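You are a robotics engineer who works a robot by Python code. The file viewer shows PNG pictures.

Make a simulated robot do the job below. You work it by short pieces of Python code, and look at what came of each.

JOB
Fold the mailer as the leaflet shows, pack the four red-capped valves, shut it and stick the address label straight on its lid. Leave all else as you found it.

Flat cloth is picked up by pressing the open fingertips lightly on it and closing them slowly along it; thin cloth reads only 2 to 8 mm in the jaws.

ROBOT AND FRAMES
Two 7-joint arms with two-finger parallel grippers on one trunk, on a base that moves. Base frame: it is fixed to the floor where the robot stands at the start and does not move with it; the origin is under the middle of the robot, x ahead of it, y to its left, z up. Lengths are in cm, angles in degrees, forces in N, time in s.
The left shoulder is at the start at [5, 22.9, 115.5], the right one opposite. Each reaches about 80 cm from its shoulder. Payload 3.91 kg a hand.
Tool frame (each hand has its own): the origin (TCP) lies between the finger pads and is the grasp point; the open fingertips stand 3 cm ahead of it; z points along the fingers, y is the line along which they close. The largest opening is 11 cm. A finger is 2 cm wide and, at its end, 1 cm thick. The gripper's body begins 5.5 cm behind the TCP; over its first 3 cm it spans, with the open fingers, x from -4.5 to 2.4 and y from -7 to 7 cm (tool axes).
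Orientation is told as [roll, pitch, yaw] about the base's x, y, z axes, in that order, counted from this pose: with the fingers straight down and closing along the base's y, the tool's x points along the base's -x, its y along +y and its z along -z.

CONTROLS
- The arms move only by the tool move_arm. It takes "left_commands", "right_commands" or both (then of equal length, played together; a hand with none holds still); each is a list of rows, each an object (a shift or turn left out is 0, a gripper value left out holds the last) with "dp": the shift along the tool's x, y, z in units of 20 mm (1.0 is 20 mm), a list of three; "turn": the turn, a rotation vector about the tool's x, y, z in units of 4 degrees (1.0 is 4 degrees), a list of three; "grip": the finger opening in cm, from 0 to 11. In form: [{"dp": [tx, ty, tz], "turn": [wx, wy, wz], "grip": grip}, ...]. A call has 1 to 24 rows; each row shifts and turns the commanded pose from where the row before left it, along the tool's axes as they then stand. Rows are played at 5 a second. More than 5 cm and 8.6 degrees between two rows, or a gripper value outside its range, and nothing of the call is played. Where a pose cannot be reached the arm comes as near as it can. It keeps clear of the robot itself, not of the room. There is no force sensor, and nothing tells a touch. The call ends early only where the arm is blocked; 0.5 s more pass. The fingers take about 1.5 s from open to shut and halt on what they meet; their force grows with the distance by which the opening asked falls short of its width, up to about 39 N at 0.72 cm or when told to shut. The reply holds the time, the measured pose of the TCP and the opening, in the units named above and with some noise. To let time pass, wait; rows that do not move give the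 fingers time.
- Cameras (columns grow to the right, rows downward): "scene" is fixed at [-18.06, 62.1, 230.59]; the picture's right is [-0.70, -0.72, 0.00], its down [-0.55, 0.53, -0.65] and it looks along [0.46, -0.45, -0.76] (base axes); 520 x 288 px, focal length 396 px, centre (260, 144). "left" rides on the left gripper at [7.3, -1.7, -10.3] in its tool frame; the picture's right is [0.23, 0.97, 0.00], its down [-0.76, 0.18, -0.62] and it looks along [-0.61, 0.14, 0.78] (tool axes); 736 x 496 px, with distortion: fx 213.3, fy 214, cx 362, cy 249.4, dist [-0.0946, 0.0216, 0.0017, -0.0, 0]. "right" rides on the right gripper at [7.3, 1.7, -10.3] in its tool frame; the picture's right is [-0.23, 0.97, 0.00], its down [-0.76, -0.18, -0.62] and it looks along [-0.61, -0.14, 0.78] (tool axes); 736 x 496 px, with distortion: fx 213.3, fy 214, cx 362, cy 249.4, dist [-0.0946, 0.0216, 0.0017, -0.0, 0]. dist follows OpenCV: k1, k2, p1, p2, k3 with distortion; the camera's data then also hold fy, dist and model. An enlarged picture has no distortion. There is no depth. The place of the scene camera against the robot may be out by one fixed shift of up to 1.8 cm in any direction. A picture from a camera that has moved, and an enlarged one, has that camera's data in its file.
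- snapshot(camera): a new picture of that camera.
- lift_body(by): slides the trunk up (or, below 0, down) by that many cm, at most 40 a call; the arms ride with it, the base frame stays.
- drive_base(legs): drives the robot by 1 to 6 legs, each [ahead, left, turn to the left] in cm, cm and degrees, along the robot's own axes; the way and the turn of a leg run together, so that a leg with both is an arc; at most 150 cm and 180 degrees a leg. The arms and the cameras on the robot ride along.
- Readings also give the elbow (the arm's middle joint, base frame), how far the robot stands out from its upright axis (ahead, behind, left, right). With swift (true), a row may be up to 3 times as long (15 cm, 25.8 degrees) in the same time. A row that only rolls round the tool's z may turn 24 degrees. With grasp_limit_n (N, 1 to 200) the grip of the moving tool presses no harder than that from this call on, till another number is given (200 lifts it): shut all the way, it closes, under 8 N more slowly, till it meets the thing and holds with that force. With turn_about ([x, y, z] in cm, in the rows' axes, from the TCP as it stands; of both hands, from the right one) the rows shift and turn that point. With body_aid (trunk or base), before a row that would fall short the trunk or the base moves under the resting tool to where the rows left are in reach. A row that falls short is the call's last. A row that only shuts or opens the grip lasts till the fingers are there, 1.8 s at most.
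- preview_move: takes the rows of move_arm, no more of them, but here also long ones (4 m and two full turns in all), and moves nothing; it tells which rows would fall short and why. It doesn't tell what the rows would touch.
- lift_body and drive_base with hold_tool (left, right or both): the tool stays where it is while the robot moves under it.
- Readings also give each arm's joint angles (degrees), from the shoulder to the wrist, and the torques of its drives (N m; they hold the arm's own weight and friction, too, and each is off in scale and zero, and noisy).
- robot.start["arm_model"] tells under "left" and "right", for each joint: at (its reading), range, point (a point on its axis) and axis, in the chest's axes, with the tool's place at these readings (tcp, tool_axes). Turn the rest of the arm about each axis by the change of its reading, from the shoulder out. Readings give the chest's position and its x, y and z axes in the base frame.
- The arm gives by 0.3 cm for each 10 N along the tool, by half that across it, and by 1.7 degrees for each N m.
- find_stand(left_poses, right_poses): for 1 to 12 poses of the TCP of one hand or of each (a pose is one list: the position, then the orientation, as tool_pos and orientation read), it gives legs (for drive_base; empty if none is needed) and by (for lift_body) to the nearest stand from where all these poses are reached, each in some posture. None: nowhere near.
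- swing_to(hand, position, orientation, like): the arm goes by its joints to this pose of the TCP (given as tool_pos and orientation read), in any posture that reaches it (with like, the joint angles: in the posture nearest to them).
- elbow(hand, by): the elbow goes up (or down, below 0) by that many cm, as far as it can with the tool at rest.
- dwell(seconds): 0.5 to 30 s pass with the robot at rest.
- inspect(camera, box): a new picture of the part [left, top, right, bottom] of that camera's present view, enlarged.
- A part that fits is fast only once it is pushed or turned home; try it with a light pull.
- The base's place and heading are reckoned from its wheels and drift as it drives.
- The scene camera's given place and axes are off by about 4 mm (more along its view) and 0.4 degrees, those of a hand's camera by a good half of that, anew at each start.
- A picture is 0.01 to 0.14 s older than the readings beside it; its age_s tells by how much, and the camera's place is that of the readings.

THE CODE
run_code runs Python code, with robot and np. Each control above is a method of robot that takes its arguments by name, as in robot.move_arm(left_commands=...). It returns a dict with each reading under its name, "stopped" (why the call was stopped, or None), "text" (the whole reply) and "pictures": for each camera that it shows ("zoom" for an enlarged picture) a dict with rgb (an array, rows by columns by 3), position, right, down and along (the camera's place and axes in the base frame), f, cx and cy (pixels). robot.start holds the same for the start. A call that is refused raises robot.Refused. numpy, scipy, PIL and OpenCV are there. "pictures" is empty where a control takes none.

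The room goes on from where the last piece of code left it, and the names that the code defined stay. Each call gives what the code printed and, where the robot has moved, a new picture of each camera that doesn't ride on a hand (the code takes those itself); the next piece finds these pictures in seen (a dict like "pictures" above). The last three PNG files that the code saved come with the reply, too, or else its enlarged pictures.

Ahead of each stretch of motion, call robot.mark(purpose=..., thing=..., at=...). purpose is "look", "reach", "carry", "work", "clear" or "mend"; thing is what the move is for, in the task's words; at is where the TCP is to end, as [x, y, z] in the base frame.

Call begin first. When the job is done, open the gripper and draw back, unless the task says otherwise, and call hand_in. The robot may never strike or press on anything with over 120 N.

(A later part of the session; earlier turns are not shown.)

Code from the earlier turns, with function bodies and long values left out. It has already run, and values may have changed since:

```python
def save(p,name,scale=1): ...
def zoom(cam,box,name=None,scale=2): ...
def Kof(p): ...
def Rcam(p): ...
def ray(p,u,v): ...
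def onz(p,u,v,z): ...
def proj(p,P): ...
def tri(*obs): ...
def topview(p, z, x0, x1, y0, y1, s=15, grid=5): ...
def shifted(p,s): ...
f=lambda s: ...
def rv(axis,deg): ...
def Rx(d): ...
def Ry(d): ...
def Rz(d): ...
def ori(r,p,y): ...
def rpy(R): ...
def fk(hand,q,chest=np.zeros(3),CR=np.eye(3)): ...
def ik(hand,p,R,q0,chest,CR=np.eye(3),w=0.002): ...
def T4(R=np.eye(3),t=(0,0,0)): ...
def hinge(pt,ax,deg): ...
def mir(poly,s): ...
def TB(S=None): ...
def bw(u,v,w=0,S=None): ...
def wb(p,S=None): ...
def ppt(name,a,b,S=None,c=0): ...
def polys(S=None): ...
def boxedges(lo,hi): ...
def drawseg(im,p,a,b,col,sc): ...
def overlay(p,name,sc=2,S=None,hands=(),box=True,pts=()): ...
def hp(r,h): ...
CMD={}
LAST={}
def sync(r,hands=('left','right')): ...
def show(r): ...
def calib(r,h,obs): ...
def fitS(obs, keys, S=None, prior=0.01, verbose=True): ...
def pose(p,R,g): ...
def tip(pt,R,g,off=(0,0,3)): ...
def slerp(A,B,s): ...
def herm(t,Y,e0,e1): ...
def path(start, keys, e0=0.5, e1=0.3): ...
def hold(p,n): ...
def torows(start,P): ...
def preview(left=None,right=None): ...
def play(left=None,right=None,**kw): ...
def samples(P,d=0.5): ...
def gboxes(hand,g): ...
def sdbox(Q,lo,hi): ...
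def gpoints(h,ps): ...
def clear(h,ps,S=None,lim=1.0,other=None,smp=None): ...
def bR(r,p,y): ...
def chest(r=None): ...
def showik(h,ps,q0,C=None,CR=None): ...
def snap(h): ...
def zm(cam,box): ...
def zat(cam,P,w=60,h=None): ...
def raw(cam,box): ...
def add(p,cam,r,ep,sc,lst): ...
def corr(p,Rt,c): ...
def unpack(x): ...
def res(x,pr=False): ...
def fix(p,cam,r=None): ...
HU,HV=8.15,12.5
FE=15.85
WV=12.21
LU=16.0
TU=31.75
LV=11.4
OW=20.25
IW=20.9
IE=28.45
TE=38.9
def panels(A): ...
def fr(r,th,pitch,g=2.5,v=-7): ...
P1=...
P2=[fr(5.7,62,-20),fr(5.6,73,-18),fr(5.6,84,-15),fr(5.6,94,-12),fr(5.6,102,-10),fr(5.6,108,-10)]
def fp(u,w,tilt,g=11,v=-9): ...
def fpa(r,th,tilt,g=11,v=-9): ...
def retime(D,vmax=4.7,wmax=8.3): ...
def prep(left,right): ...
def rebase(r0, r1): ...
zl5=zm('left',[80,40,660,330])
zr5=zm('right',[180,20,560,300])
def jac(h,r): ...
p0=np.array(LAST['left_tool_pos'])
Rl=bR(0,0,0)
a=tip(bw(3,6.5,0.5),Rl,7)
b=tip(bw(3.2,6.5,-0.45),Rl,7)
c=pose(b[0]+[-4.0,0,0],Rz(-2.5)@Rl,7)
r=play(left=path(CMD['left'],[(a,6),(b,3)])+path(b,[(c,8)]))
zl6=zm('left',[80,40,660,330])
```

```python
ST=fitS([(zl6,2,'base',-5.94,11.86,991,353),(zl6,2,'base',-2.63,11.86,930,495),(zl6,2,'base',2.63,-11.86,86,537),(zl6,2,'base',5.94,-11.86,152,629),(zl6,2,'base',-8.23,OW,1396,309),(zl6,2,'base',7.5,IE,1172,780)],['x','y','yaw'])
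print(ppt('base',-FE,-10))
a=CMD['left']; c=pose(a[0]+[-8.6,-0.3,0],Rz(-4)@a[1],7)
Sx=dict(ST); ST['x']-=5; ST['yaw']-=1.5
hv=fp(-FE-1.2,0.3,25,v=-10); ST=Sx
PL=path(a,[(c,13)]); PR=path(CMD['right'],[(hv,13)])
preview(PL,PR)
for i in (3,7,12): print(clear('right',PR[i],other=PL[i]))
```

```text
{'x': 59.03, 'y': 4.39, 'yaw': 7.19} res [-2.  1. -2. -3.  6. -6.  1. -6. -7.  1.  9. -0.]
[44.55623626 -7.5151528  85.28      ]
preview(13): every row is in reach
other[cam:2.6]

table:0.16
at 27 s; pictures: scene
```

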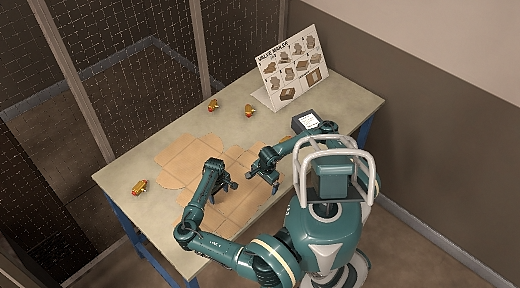

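```python
a=CMD['left']; b=pose(a[0]+[-0.4,0,-0.45],a[1],7); c=pose(a[0]+[-10.0,-0.5,-0.45],Rz(-4)@a[1],7)
Sx=dict(ST); ST['x']-=5.5
hv=fp(-FE-1.2,0.6,25,v=-10.5); ST=Sx
PL=path(a,[(b,2),(c,12)]); PR=path(CMD['right'],[(hv,12)])
robot.mark(purpose='carry',thing='mailer',at=c[0].round(1).tolist())
r=play(PL,PR); print(r['left_joint torques'])
zl6=zm('left',[80,40,660,330]); save(zl6,'a.png',2)
zr6=zm('right',[140,20,560,320]); save(zr6,'b.png',2)
```

```text
t 31.0 stopped None chest [9.62, 4.5, 115.08] base [9.69, 4.48, 1.5]
left [50.42 10.71 88.35] [-0.1, -0.8, 0.5] gap 7.01 | err [1.33 0.02 0.97] [-0.1 -0.8  0.4] | q [73.4, 25.3, -85.0, 104.4, 74.3, -91.4, 77.5] elb [41.77, 39.72, 106.96]
right [42.25 -7.51 91.08] [23.6, 0.0, -83.2] gap 10.99 | err [0.63 0.19 0.16] [-0.2  1.4 -0.4] | q [64.8, 44.6, -83.2, 143.7, -133.5, 97.4, -2.0] elb [37.07, -38.22, 105.04]
[4.06, -0.95, -0.28, 1.46, 1.55, 0.02, 0.11]
at 31 s; pictures: scene, a.png, b.png
```

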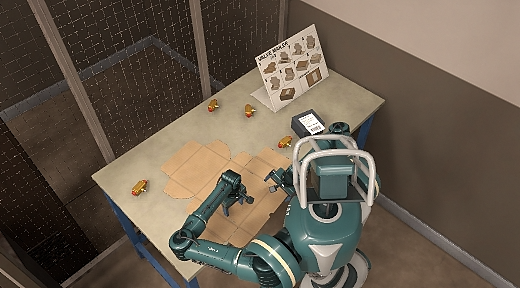

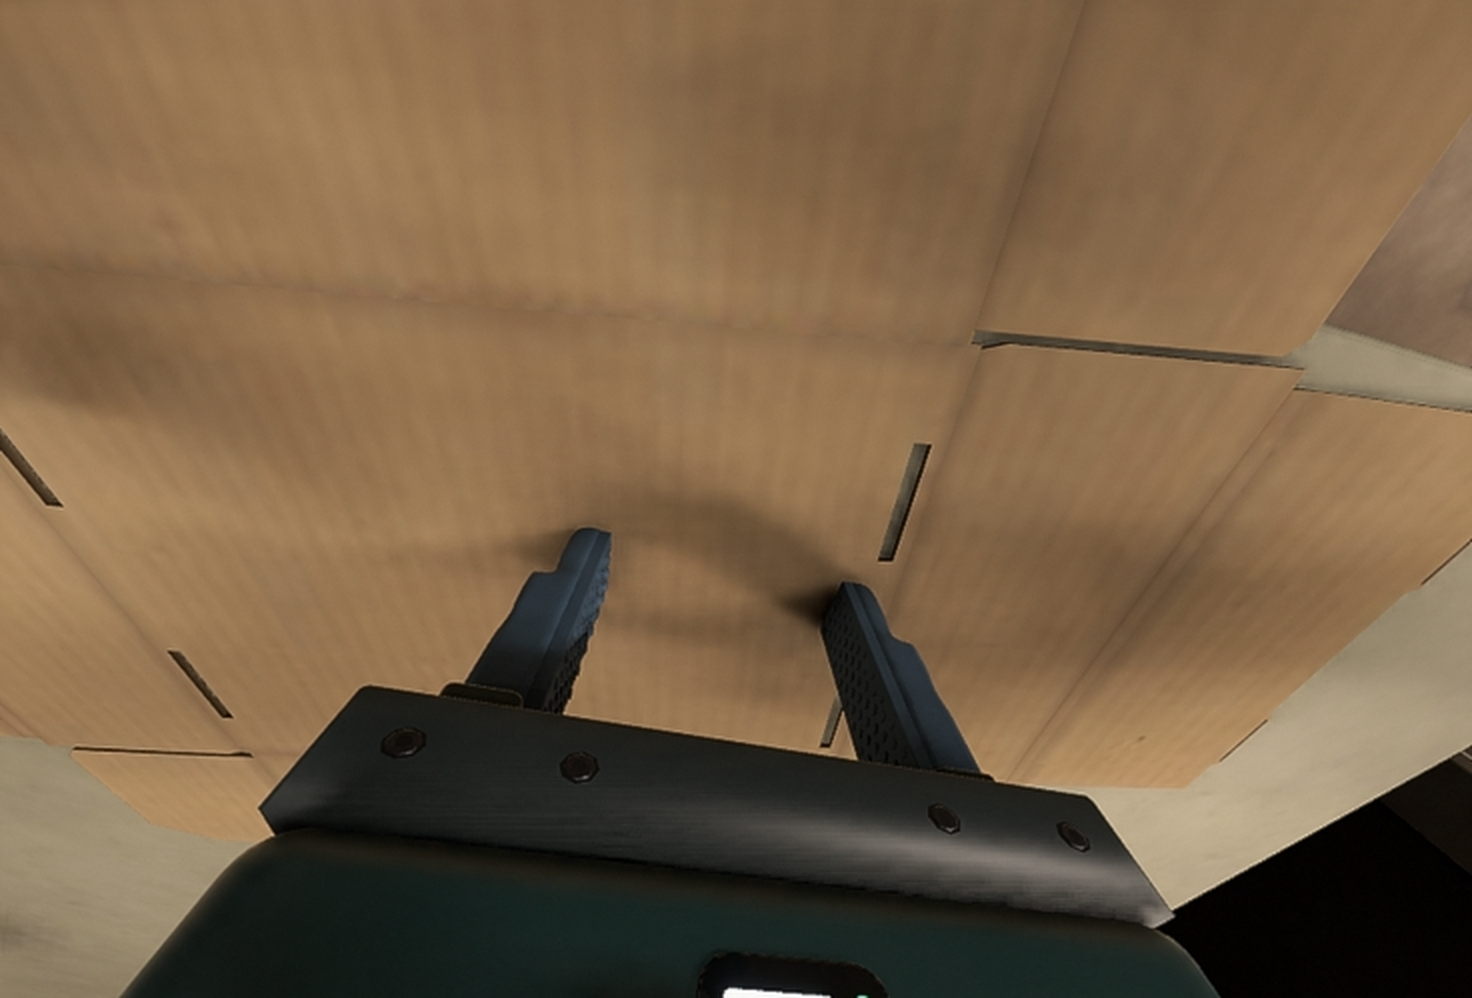

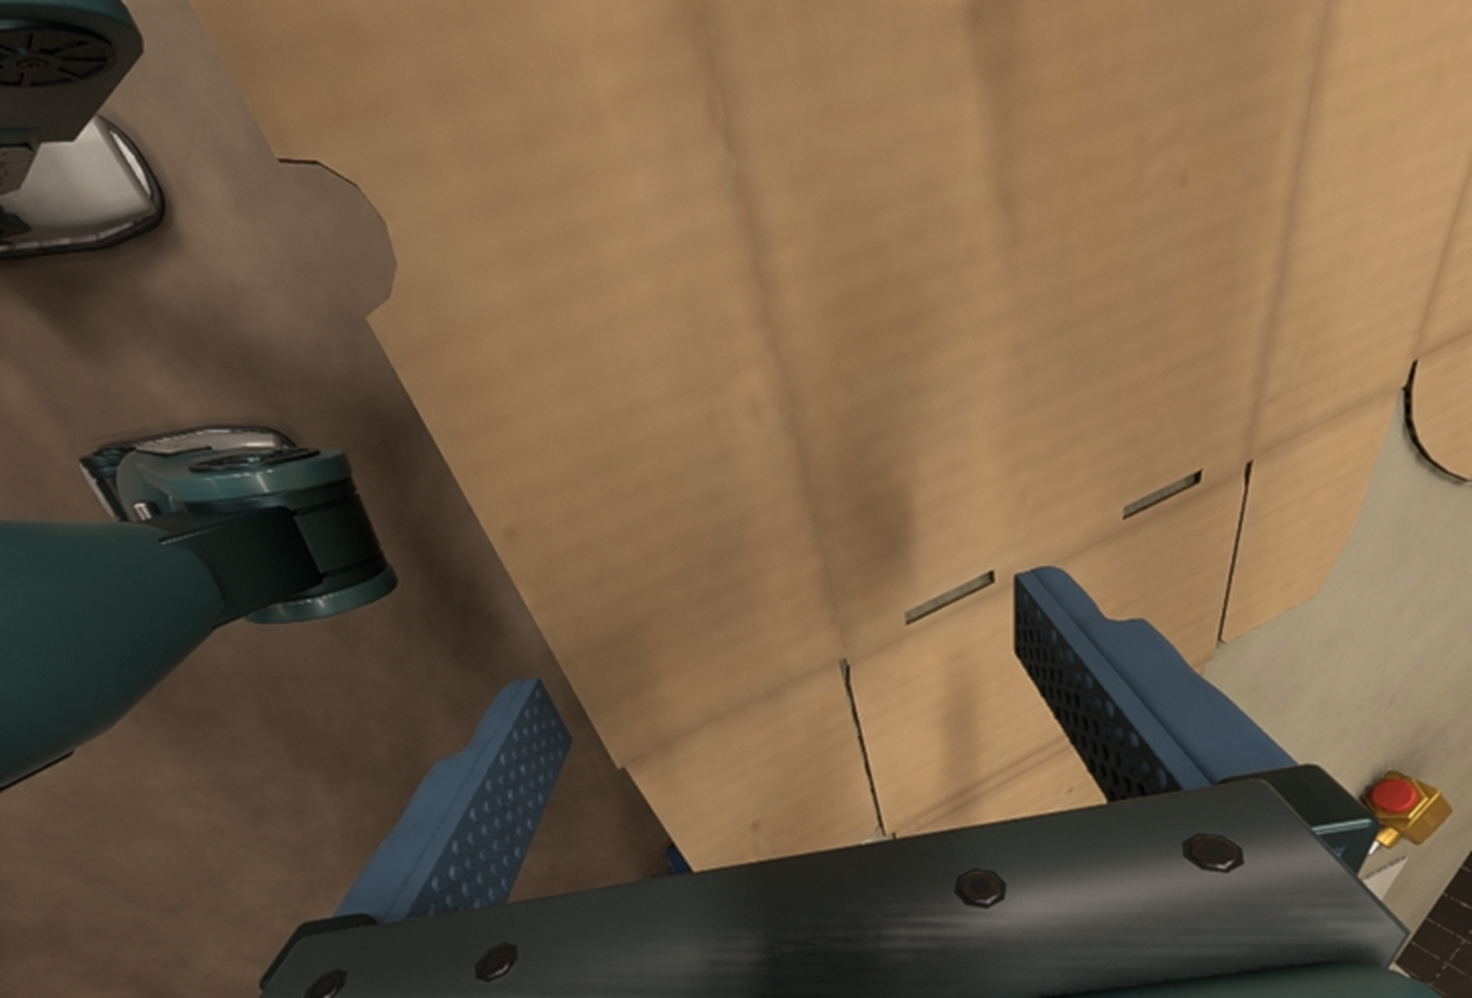

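```python
print(LAST['text'])
ST['x']-=6
ST=fitS([(zl6,2,'base',-5.94,11.86,922,444),(zl6,2,'base',-2.63,11.86,886,560),(zl6,2,'base',2.63,-11.86,174,651),(zl6,2,'base',5.94,-11.86,226,717),(zl6,2,'base',-2.63,-11.86,55,505),(zl6,2,'base',-8.23,OW,1305,370),
(zr6,2,'base',-FE,-WV,619,768),(zr6,2,'base',-FE,1.13,278,159),(zr6,2,'base',-FE,-1.13,366,317),(zr6,2,'base',-5.94,-11.86,906,618),(zr6,2,'base',-2.63,-11.86,994,576),(zr6,2,'base',2.63,-11.86,1124,513),(zr6,2,'base',5.94,-11.86,1202,476)],['x','y','yaw'])
print(ppt('base',-FE,-10),wb(LAST['left_tool_pos']))
_,p,R,g=hp(LAST,'right'); print(wb(p+R@[0,-5.5,3]))
for uv in [(1325,324),(1472,364)]: print(onz(zl6,uv[0]/2,uv[1]/2,85.0).round(2))
```

```text
t: 31.0
left_tool_pos: [50.42, 10.71, 88.35]
left_orientation: [-0.1, -0.8, 0.5]
left_finger_gap: 7.01
left_joint angles: [73.4, 25.3, -85.0, 104.4, 74.3, -91.4, 77.5]
left_joint torques: [4.06, -0.95, -0.28, 1.46, 1.55, 0.02, 0.11]
left_elbow: [41.77, 39.72, 106.96]
right_tool_pos: [42.25, -7.51, 91.08]
right_orientation: [23.6, 0.0, -83.2]
right_finger_gap: 10.99
right_joint angles: [64.8, 44.6, -83.2, 143.7, -133.5, 97.4, -2.0]
right_joint torques: [7.52, 1.88, 4.63, 1.57, -0.3, -0.14, -0.1]
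right_elbow: [37.07, -38.22, 105.04]
right hand out of reach, approached as far as the arm can: row 12 (row 12: joint 4 at its end (1 is at the shoulder); short by 0.3 cm and 1.0 degrees)
left joints allow a turn about the tool's z of: [250.0, -100.0]
right joints allow a turn about the tool's z of: [190.0, -210.0]
trunk travel left (down, up): [-36.9, 13.4]
robot x, y, heading: [9.69, 4.48, 1.5]
stands out: [45.4, 29.5, 39.9, 49.4]
chest position: [9.62, 4.5, 115.08]
chest axes: [[0.9997, 0.0236, 0.0005], [-0.0236, 0.9997, 0.0002], [-0.0005, -0.0002, 1.0]]
{'x': 52.97, 'y': 3.99, 'yaw': 9.63} res [-4. -3. -4. -3. -1. -2.  0. -2. -1. -3. -5. -5.  2.  2. -2. -7.  3.  0.
  3. -0.  3. -1.  3. -1.  1. -1.]
[39.01619888 -8.52055291 85.28      ] [-1.38991175  7.0518824   3.07      ]
[-16.32698341  -9.35511423   0.84899213]
[40.66 22.65 85.  ]
[40.46 26.86 85.  ]
at 31 s; pictures: none, as the robot has not moved
```

```python
import re
CMD['left']=list(PL[11]); sync(LAST,['right']); show(LAST)
def play(left=None,right=None,**kw):
    D,Rw,n=prep(left,right); m=int(np.ceil(n/24)); step=int(np.ceil(n/m))
    for i in range(0,n,step):
        r=robot.move_arm(**{h+'_commands':Rw[h][i:i+step] for h in Rw},**kw)
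        for h in D: CMD[h]=list(D[h][min(i+step,n)-1])
        odd=[l for l in r['text'].split('\n') if not re.match(r'(t:|left_|right_|left joints|right joints|trunk travel|robot x|stands out|chest )',l)]
        if odd or r['stopped']:
            print('!!',r['stopped'],odd,'chunk',i); mm=re.search(r'row (\d+)',' '.join(odd)+str(r['stopped']))
            if mm or r['stopped']:
                if mm:
                    for h in D: CMD[h]=list(D[h][min(i+int(mm.group(1)),n)-1])
                break
    show(r); return r
def fq(r,th,tilt,s=2.5,g=11,v=-9.5):
    t=np.radians(th); return tip(bw(-HU-r*np.cos(t),v,-0.2+r*np.sin(t)),Rz(ST['yaw'])@Ry(-tilt)@ori(0,0,-90),g,off=(0,-g/2,3-s))
P1=[fq(8.35,-1,22,0.3),fq(8.2,-1,22,1.4),fq(7.95,-1,22,2.3),fq(7.7,-0.5,22,2.5)]+[fq(7.66,3,22),fq(7.62,10,22),fq(7.58,19,22),fq(7.5,30,22),fq(7.45,42,22),fq(7.4,55,21),fq(7.5,68,20,2.3)]
P2=[fq(5.4,79,17,0),fq(5.5,91,13,0),fq(5.5,102,9,0),fq(5.5,110,6,0)]
preview(right=P1+P2)
for ps,th in ((P1[0],0),(P1[3],0),(P1[7],30),(P1[-1],68),(P2[1],93),(P2[-1],112)):
    print(th,clear('right',ps,dict(ST,front=th),other=CMD['left']),'|',clear('left',CMD['left'],dict(ST,front=th)),(ps[0]+ps[1]@[0,-5.5,3]).round(1))
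```

```text
Traceback (most recent call last):
  File "code40", line 3, in <module>
    CMD['left']=list(PL[11]); sync(LAST,['right']); show(LAST)
                                                    ~~~~^^^^^^
  File "code12", line 7, in show
    print('t',r['t'],'stopped',r['stopped'],'chest',r['chest position'],'base',r['robot x, y, heading'])
              ~^^^^^
KeyError: 't'
at 31 s; pictures: none, as the robot has not moved
```

```python
show(r)
def play(left=None,right=None,**kw):
    D,Rw,n=prep(left,right); m=int(np.ceil(n/24)); step=int(np.ceil(n/m))
    for i in range(0,n,step):
        r=robot.move_arm(**{h+'_commands':Rw[h][i:i+step] for h in Rw},**kw)
        for h in D: CMD[h]=list(D[h][min(i+step,n)-1])
        odd=[l for l in r['text'].split('\n') if not re.match(r'(t:|left_|right_|left joints|right joints|trunk travel|robot x|stands out|chest )',l)]
        if odd or r['stopped']:
            print('!!',r['stopped'],odd,'chunk',i); mm=re.search(r'row (\d+)',' '.join(odd)+str(r['stopped']))
            if mm or r['stopped']:
                if mm:
                    for h in D: CMD[h]=list(D[h][min(i+int(mm.group(1)),n)-1])
                break
    show(r); return r
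def fq(r,th,tilt,s=2.5,g=11,v=-9.5):
    t=np.radians(th); return tip(bw(-HU-r*np.cos(t),v,-0.2+r*np.sin(t)),Rz(ST['yaw'])@Ry(-tilt)@ori(0,0,-90),g,off=(0,-g/2,3-s))
P1=[fq(8.35,-1,22,0.3),fq(8.2,-1,22,1.4),fq(7.95,-1,22,2.3),fq(7.7,-0.5,22,2.5)]+[fq(7.66,3,22),fq(7.62,10,22),fq(7.58,19,22),fq(7.5,30,22),fq(7.45,42,22),fq(7.4,55,21),fq(7.5,68,20,2.3)]
P2=[fq(5.4,79,17,0),fq(5.5,91,13,0),fq(5.5,102,9,0),fq(5.5,110,6,0)]
preview(right=P1+P2)
for ps,th in ((P1[0],0),(P1[3],0),(P1[7],30),(P1[-1],68),(P2[1],93),(P2[-1],112)):
    print(th,clear('right',ps,dict(ST,front=th),other=CMD['left']),'|',clear('left',CMD['left'],dict(ST,front=th)),(ps[0]+ps[1]@[0,-5.5,3]).round(1))
```

```text
t 31.0 stopped None chest [9.62, 4.5, 115.08] base [9.69, 4.48, 1.5]
left [50.42 10.71 88.35] [-0.1, -0.8, 0.5] gap 7.01 | err [ 0.36 -0.04  0.97] [-0.1 -0.8 -0.2] | q [73.4, 25.3, -85.0, 104.4, 74.3, -91.4, 77.5] elb [41.77, 39.72, 106.96]
right [42.25 -7.51 91.08] [23.6, 0.0, -83.2] gap 10.99 | err [0. 0. 0.] [0. 0. 0.] | q [64.8, 44.6, -83.2, 143.7, -133.5, 97.4, -2.0] elb [37.07, -38.22, 105.04]
preview(15): every row is in reach
0 front[f-:0.7] table:-0.72 | base[f-:-0.4 f+:-0.4] sideL[f+:0.8] table:-0.62 [38.4 -8.1 84.7]
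0 front[f-:0.1 F-:0.8] table:-2.68 | base[f-:-0.4 f+:-0.4] sideL[f+:0.8] table:-0.62 [39.9 -7.9 82.7]
30 front[f-:-0.0 F-:0.7] | base[f-:-0.4 f+:-0.4] sideL[f+:0.8] table:-0.62 [41.  -7.7 86.5]
68 front[f-:0.1 F-:0.8] | base[f-:-0.4 f+:-0.4] sideL[f+:0.8] table:-0.62 [44.5 -7.1 89.9]
93 front[f-:0.2] | base[f-:-0.4 f+:-0.4] sideL[f+:0.8] table:-0.62 [46.6 -6.7 90.6]
112 front[f-:0.1] other[cam:2.1] | base[f-:-0.4 f+:-0.4] front[body:0.5] sideL[f+:0.8] table:-0.62 [48.4 -6.4 90.2]
at 31 s; pictures: scene
```

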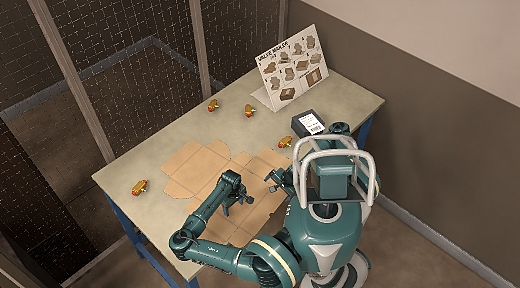

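```python
robot.mark(purpose='work',thing='mailer front wall',at=P2[-1][0].round(1).tolist())
r=play(right=P1+P2); print(r['right_joint torques'])
R_=snap('right'); overlay(R_,'a.png',2,S=dict(ST,front=112))
L=snap('left'); overlay(L,'b.png',2,S=dict(ST,front=112))
```

```text
t 34.4 stopped None chest [9.49, 4.43, 114.99] base [9.69, 4.48, 1.5]
left [50.39 10.74 88.35] [0.0, -0.6, 0.9] gap 7.03 | err [ 0.33 -0.01  0.97] [ 0.  -0.6  0.2] | q [73.3, 25.2, -84.9, 104.3, 74.4, -91.4, 77.7] elb [41.77, 39.72, 106.96]
right [53.25 -5.49 94.02] [5.5, 0.0, -80.1] gap 10.99 | err [-0.21  0.07  0.21] [-0.1  0.5  0.3] | q [73.8, 34.6, -74.8, 109.5, -105.6, 97.2, -27.0] elb [41.18, -33.66, 108.01]
[10.69, 1.0, 5.76, 0.04, -0.96, -0.45, -0.1]
at 34 s; pictures: scene, a.png, b.png
```

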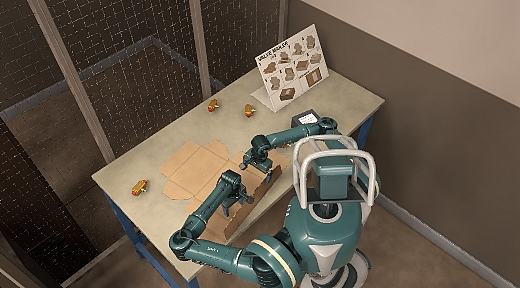

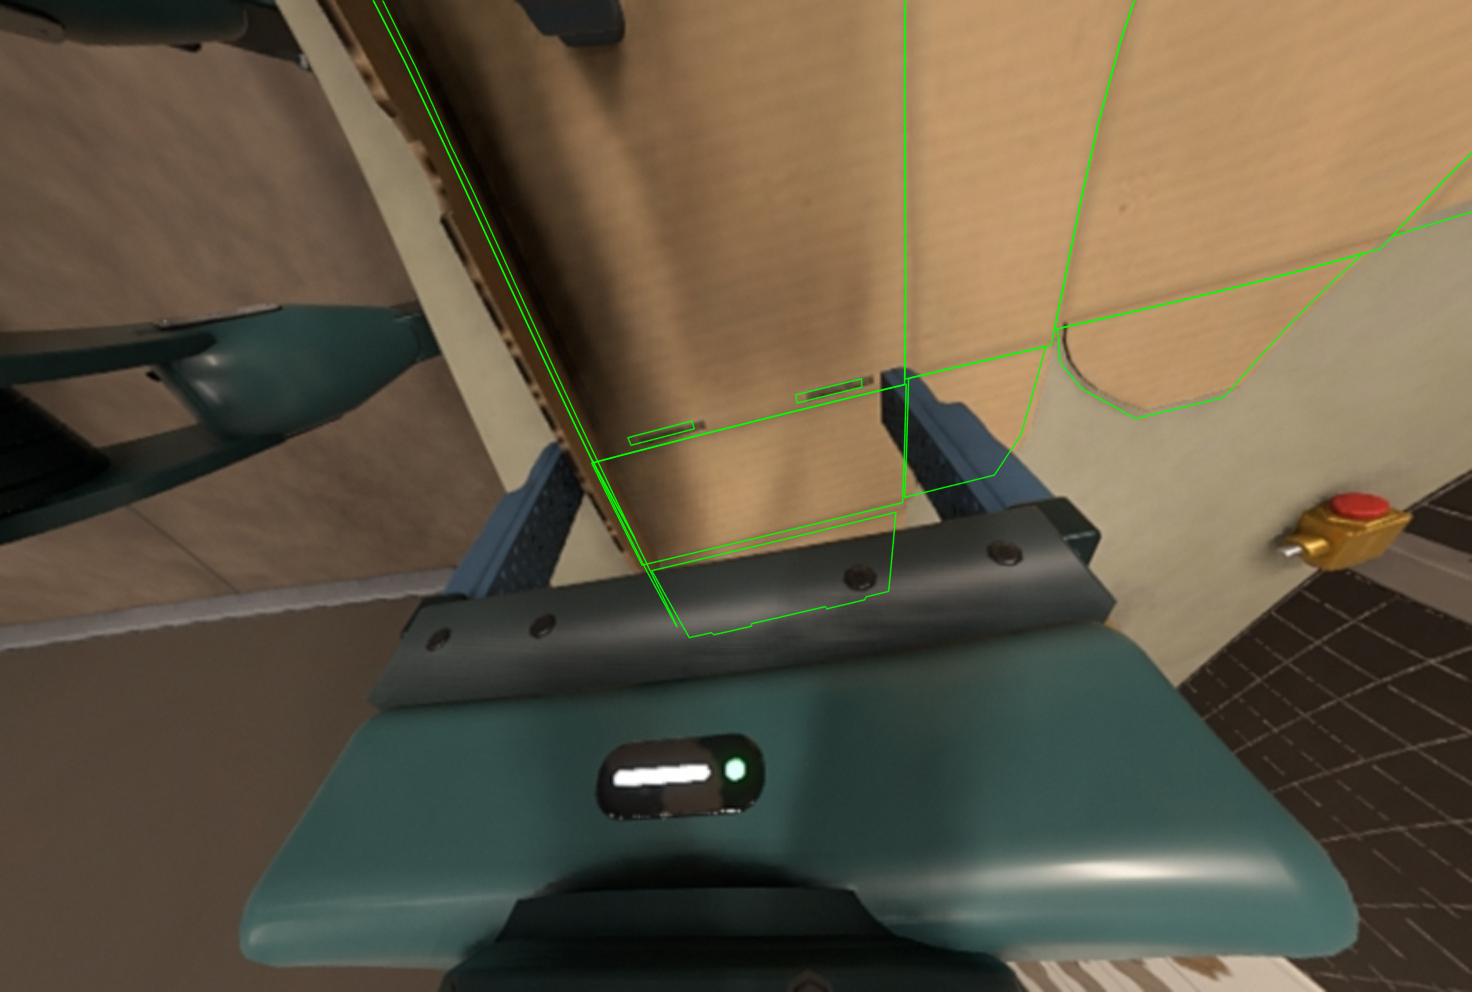

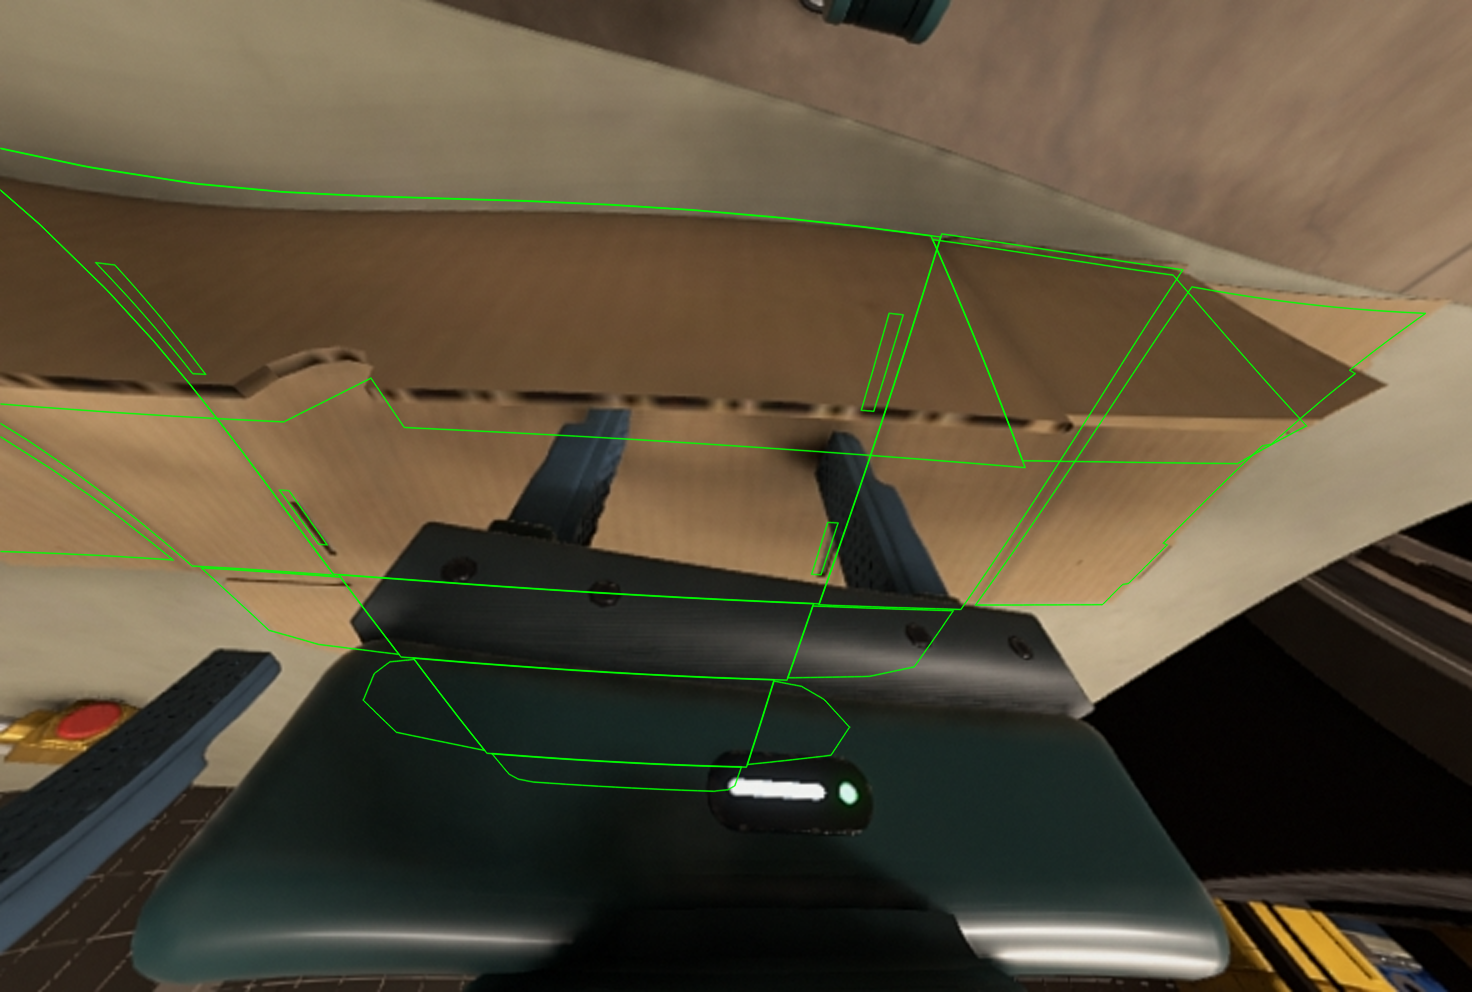

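```python
S=fitS([(L,2,'front',-FE,WV,1073,416),(L,2,'front',-FE,1.13,378,384),(L,2,'front',-FE,-1.13,240,385),(L,2,'base',2.63,-11.86,294,502),(L,2,'base',5.94,-11.86,333,553),(L,2,'base',-7.5,IE,1450,300),(R_,2,'base',-2.63,-11.86,704,424),(R_,2,'base',5.94,-11.86,872,380)],['x','y','yaw','front'],S=dict(ST,front=105))
ST.update(S)
robot.mark(purpose='work',thing='mailer front wall',at=fq(5.6,70,15,0)[0].round(1).tolist())
r=play(right=[fq(5.5,97,8,0),fq(5.5,86,11,0),fq(5.6,76,14,0),fq(5.6,70,15,0)]); print(r['right_joint torques'])
R_=snap('right'); overlay(R_,'a.png',2,S=dict(ST,front=80))
L=snap('left'); overlay(L,'b.png',2,S=dict(ST,front=80))
```

```text
{'x': 53.14, 'y': 4.23, 'yaw': 10.84, 'front': 103.28} res [ 2.  6. -5.  3. -2. -1.  2. -3.  1. -1. -0. -2. -3. -4. -1. -5.]
t 35.7 stopped None chest [9.52, 4.41, 114.99] base [9.69, 4.48, 1.5]
left [50.39 10.73 88.35] [0.0, -0.5, 0.9] gap 7.03 | err [ 0.33 -0.02  0.97] [ 0.  -0.5  0.2] | q [73.3, 25.3, -84.9, 104.3, 74.4, -91.4, 77.7] elb [41.77, 39.72, 106.96]
right [49.58 -6.03 94.69] [15.2, 0.0, -79.1] gap 10.99 | err [0.08 0.11 0.03] [ 0.  -0.2  0.1] | q [72.5, 40.2, -75.4, 125.4, -113.7, 95.6, -18.8] elb [39.61, -36.29, 107.99]
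[9.65, 0.52, 5.87, 0.55, -0.28, -0.06, -0.15]
at 36 s; pictures: scene, a.png, b.png
```

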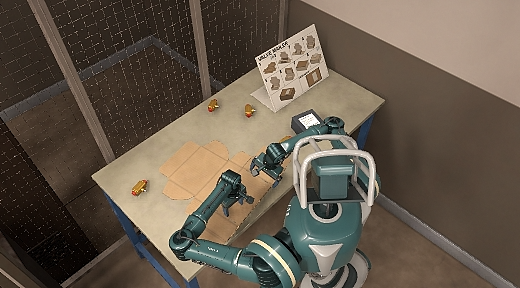

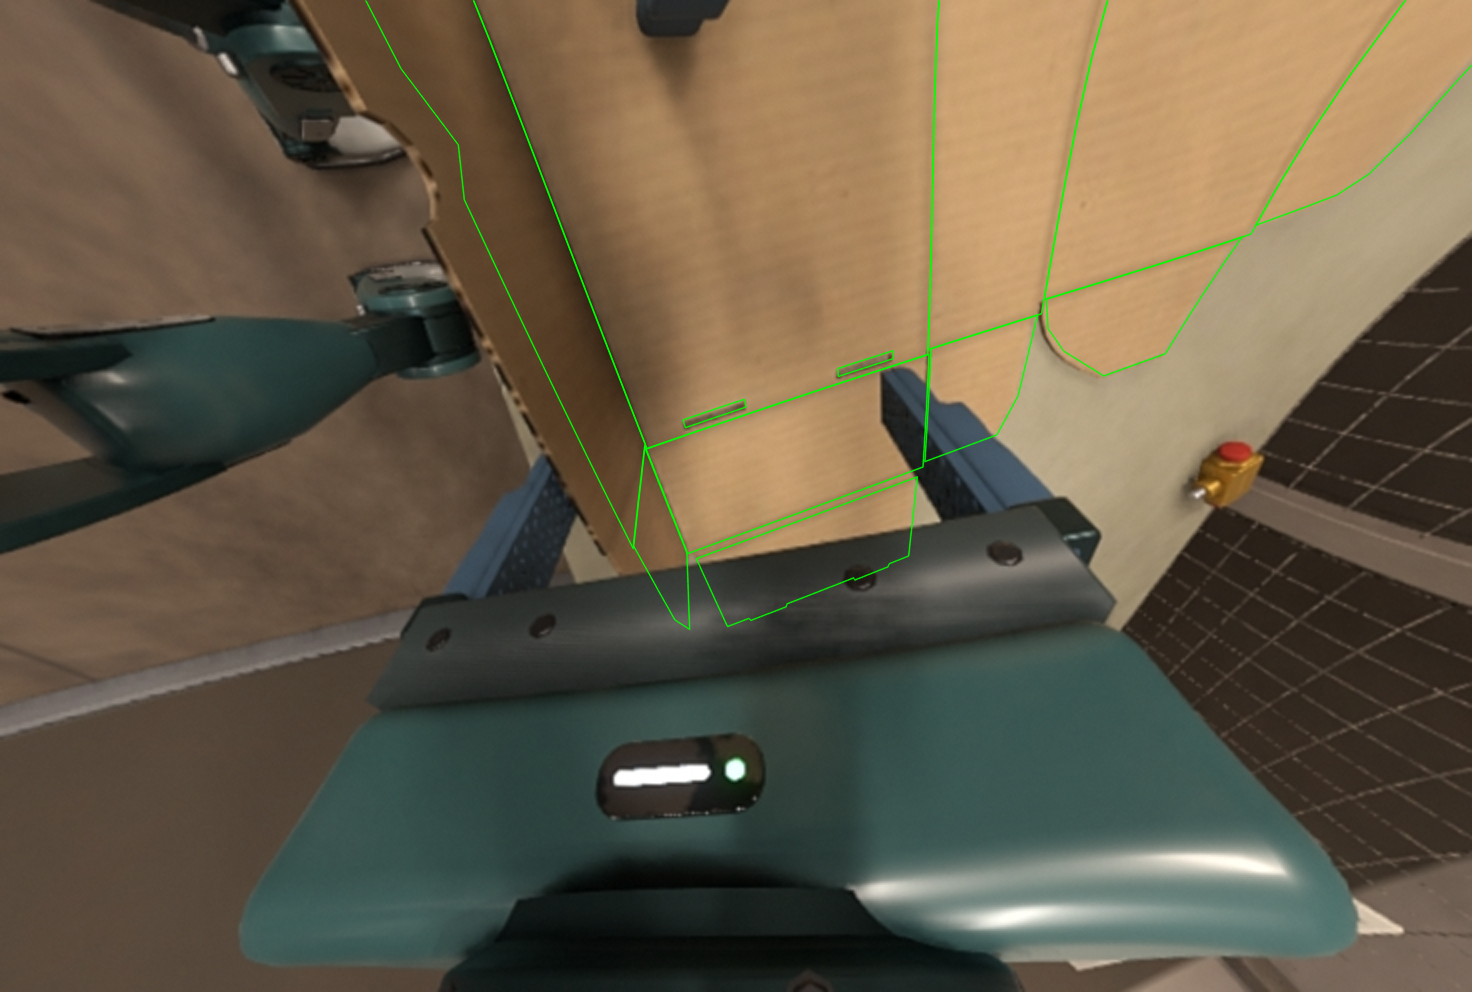

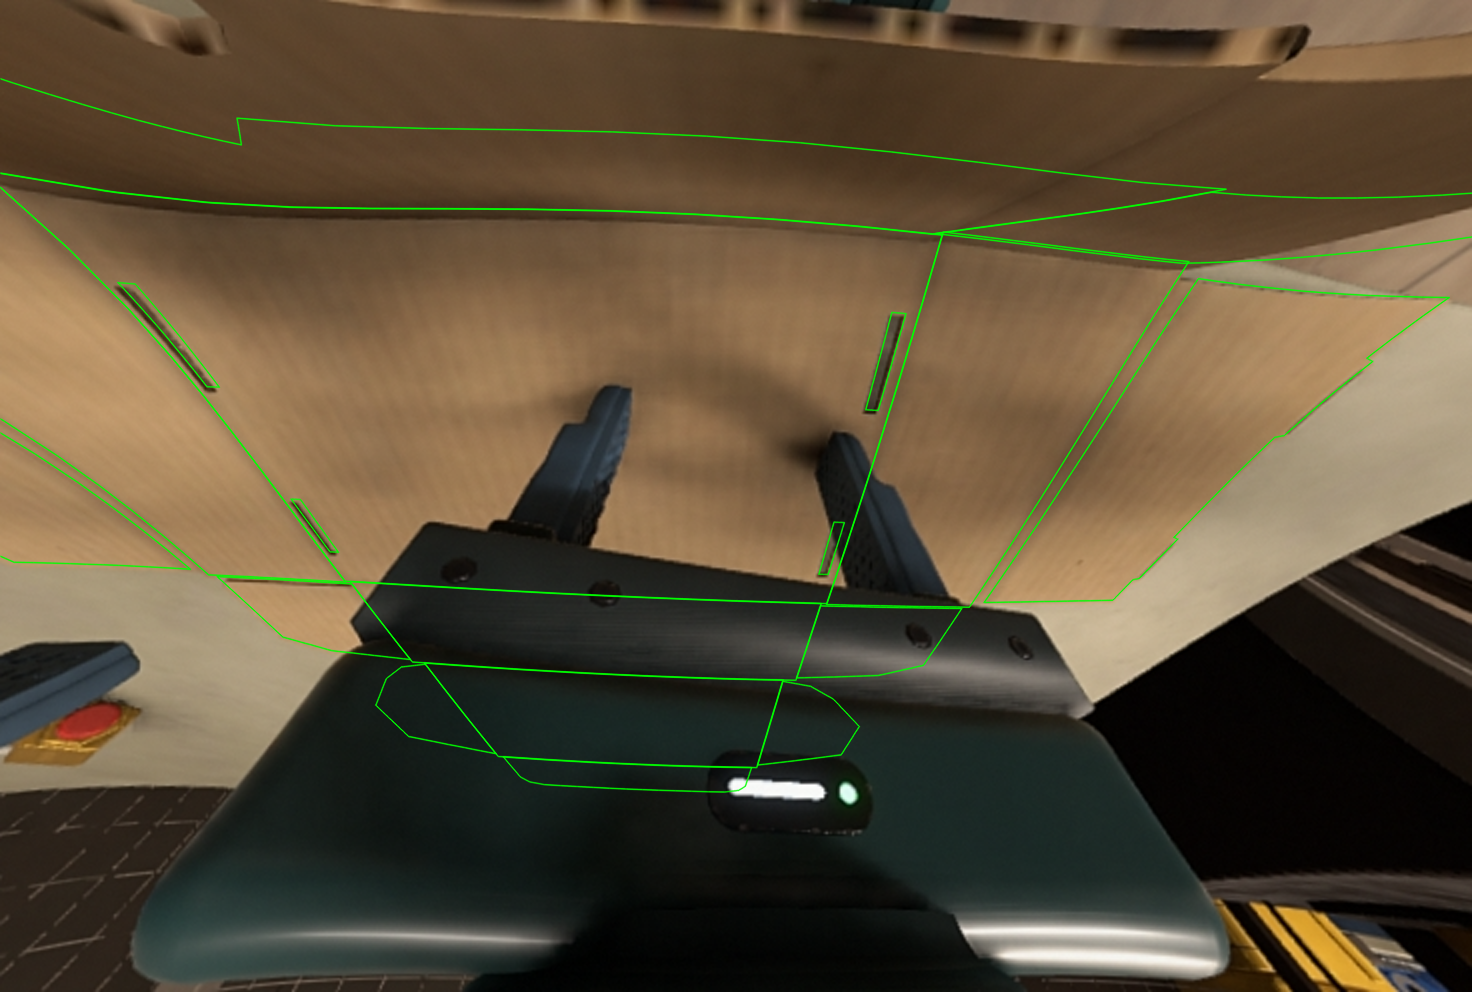

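```python
S=fitS([(L,2,'front',-FE,WV,1278,64),(L,2,'front',-FE,1.13,215,55),(R_,2,'front',-FE,1.13,366,113),(R_,2,'front',-FE,-1.13,433,230)],['front'],S=dict(ST,front=75))
_,p,R,g=hp(LAST,'right'); t=wb(p+R@[0,-5.5,3]); print(t,np.degrees(np.arctan2(t[2]+.14,-(t[0]+HU))))
T=np.array([robot.snapshot(camera='left').get('right_joint torques',[np.nan]*7) for i in range(6)]); print(T.mean(0),T.std(0))
z=zat('right',p+R@[0,-5.5,1.5],45); save(z,'a.png',2)
```

```text
{'front': 75.25} res [ -6.  46. -25. -35.   6. -34.   6. -21.]
[-9.94706453 -9.41213832  5.07291003] 70.97921381361691
[nan nan nan nan nan nan nan] [nan nan nan nan nan nan nan]
at 36 s; pictures: a.png
```

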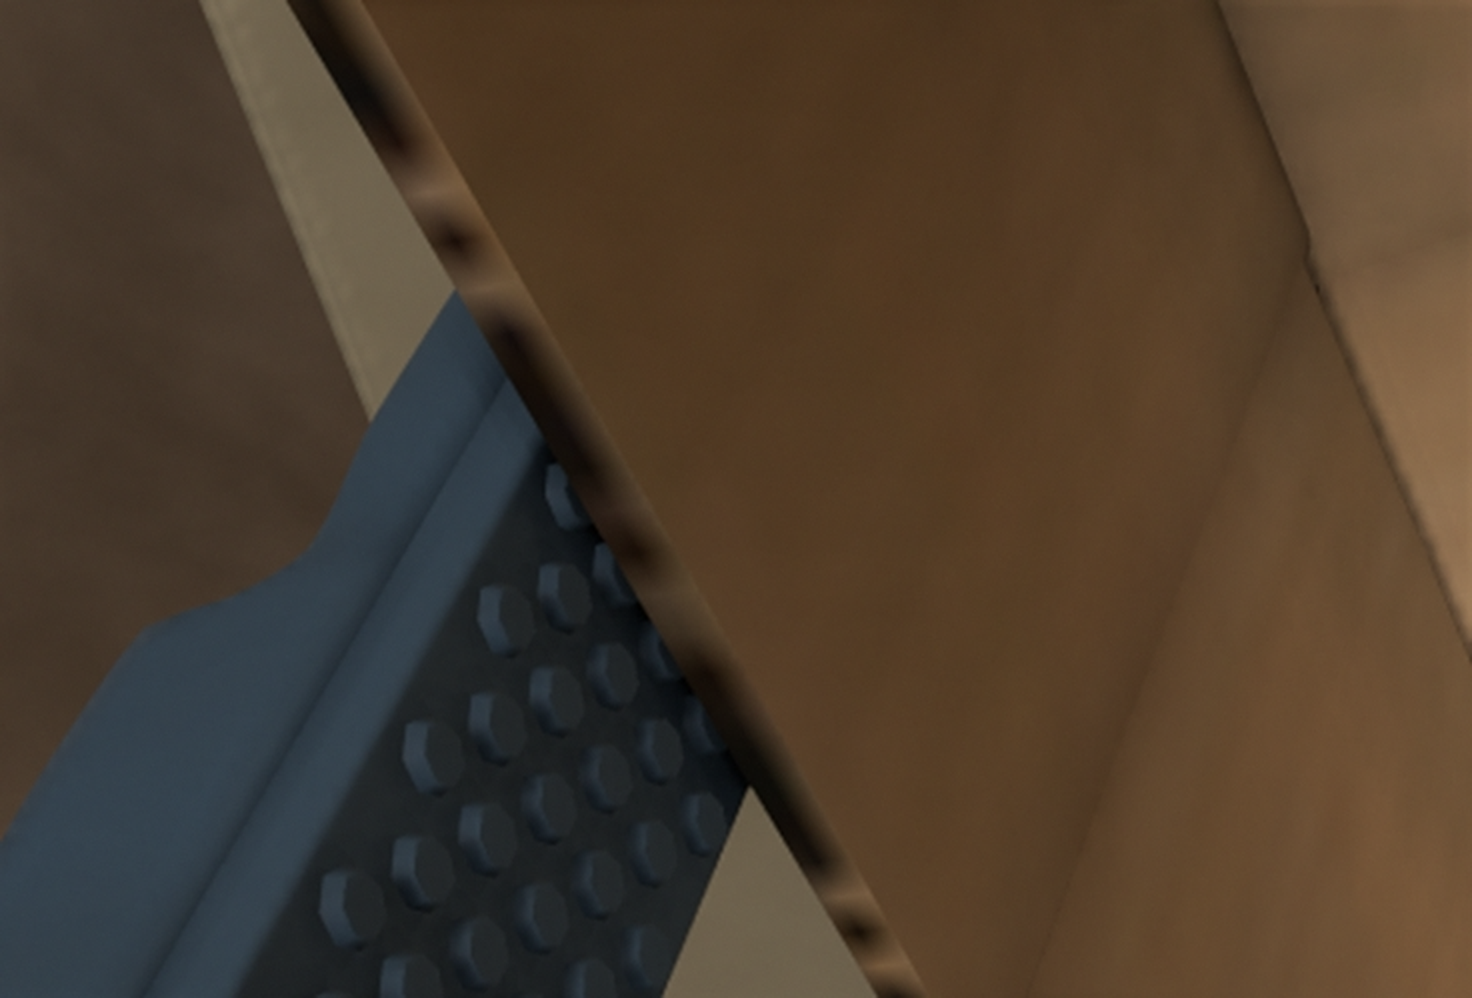

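```python
HZ=-0.13
def panels(A):
    g=lambda k:A.get(k,0.); z=A.get('hz',HZ)
    Tf=hinge((-HU,0,z),(0,1,0),g('front')); Tb=hinge((HU,0,z),(0,-1,0),g('back'))
    Tl=Tb@hinge((LU,0,z),(0,-1,0),g('lid')); Tt=Tl@hinge((TU,0,z),(0,-1,0),g('tuck'))
    P={'base':(np.eye(4),[(-HU,-HV),(HU,-HV),(HU,HV),(-HU,HV)]),
       'front':(Tf,[(-HU,-WV),(-HU,WV),(-FE,WV),(-FE,1.13),(-14.75,0),(-FE,-1.13),(-FE,-WV)]),
       'back':(Tb,[(HU,-WV),(LU,-WV),(LU,WV),(HU,WV)]),
       'lid':(Tl,[(LU,-LV),(TU,-LV),(TU,LV),(LU,LV)]),
       'tuck':(Tt,[(TU,-10.95),(TE-1.9,-10.85),(TE-.6,-10.3),(TE,-8.95),(TE,8.95),(TE-.6,10.3),(TE-1.9,10.85),(TU,10.95)])}
    for n,s in (('L',1),('R',-1)):
        P['fe'+n]=(Tf@hinge((0,WV*s,z),(s,0,0),g('fe'+n)),mir([(-8.35,WV),(-8.35,19.87),(-14.06,19.87),(-15.3,17.34),(-15.7,WV)],s))
        P['be'+n]=(Tb@hinge((0,WV*s,z),(s,0,0),g('be'+n)),mir([(8.35,WV),(8.35,19.87),(14.06,19.87),(15.3,17.34),(15.7,WV)],s))
        P['dust'+n]=(Tl@hinge((0,LV*s,z),(s,0,0),g('dust'+n)),mir([(16.16,LV),(16.75,13.3),(18.5,15.2),(22.9,18.2),(28.62,18.2),(31.1,LV)],s))
        Ts=hinge((0,HV*s,z),(s,0,0),g('side'+n)); Tr=Ts@hinge((0,OW*s,z),(s,0,0),g('roll'+n)/2); Ti=Tr@hinge((0,IW*s,z),(s,0,0),g('roll'+n)/2)
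        P['side'+n]=(Ts,mir([(-8.23,HV),(8.23,HV),(8.23,OW),(-8.23,OW)],s))
        P['in'+n]=(Ti,mir([(-7.82,IW),(7.82,IW),(7.5,IE),(5.8,IE),(5.7,IE+.3),(2.85,IE+.3),(2.75,IE),(-2.75,IE),(-2.85,IE+.3),(-5.7,IE+.3),(-5.8,IE),(-7.5,IE)],s))
        for j,(a,b) in enumerate(((2.63,5.94),(-5.94,-2.63))):
            P['slot%s%d'%(n,j)]=(np.eye(4),mir([(a,11.64),(b,11.64),(b,12.09),(a,12.09)],s))
    return P
r=play(right=[fq(5.6,61,16,0),fq(5.5,52,16,0),fq(5.5,47,16,0)]); print(r['right_joint torques'])
R_=snap('right'); overlay(R_,'a.png',2,S=dict(ST,front=65))
z=zm('scene',[195,160,305,250]); overlay(z,'b.png',2.5,S=dict(ST,front=65))
```

```text
t 36.8 stopped None chest [9.53, 4.41, 114.99] base [9.69, 4.48, 1.5]
left [50.38 10.73 88.35] [0.0, -0.5, 0.9] gap 7.03 | err [ 0.32 -0.02  0.97] [ 0.  -0.5  0.2] | q [73.4, 25.3, -84.9, 104.3, 74.5, -91.5, 77.7] elb [41.77, 39.72, 106.96]
right [47.59 -6.48 93.4 ] [16.3, 0.0, -79.0] gap 10.99 | err [-0.03  0.02 -0.1 ] [ 0.1 -0.3  0.2] | q [70.5, 41.8, -76.7, 129.9, -116.9, 95.0, -15.9] elb [38.85, -37.06, 107.39]
[8.25, 1.54, 5.42, 1.55, -0.28, -0.16, -0.1]
at 37 s; pictures: scene, a.png, b.png
```

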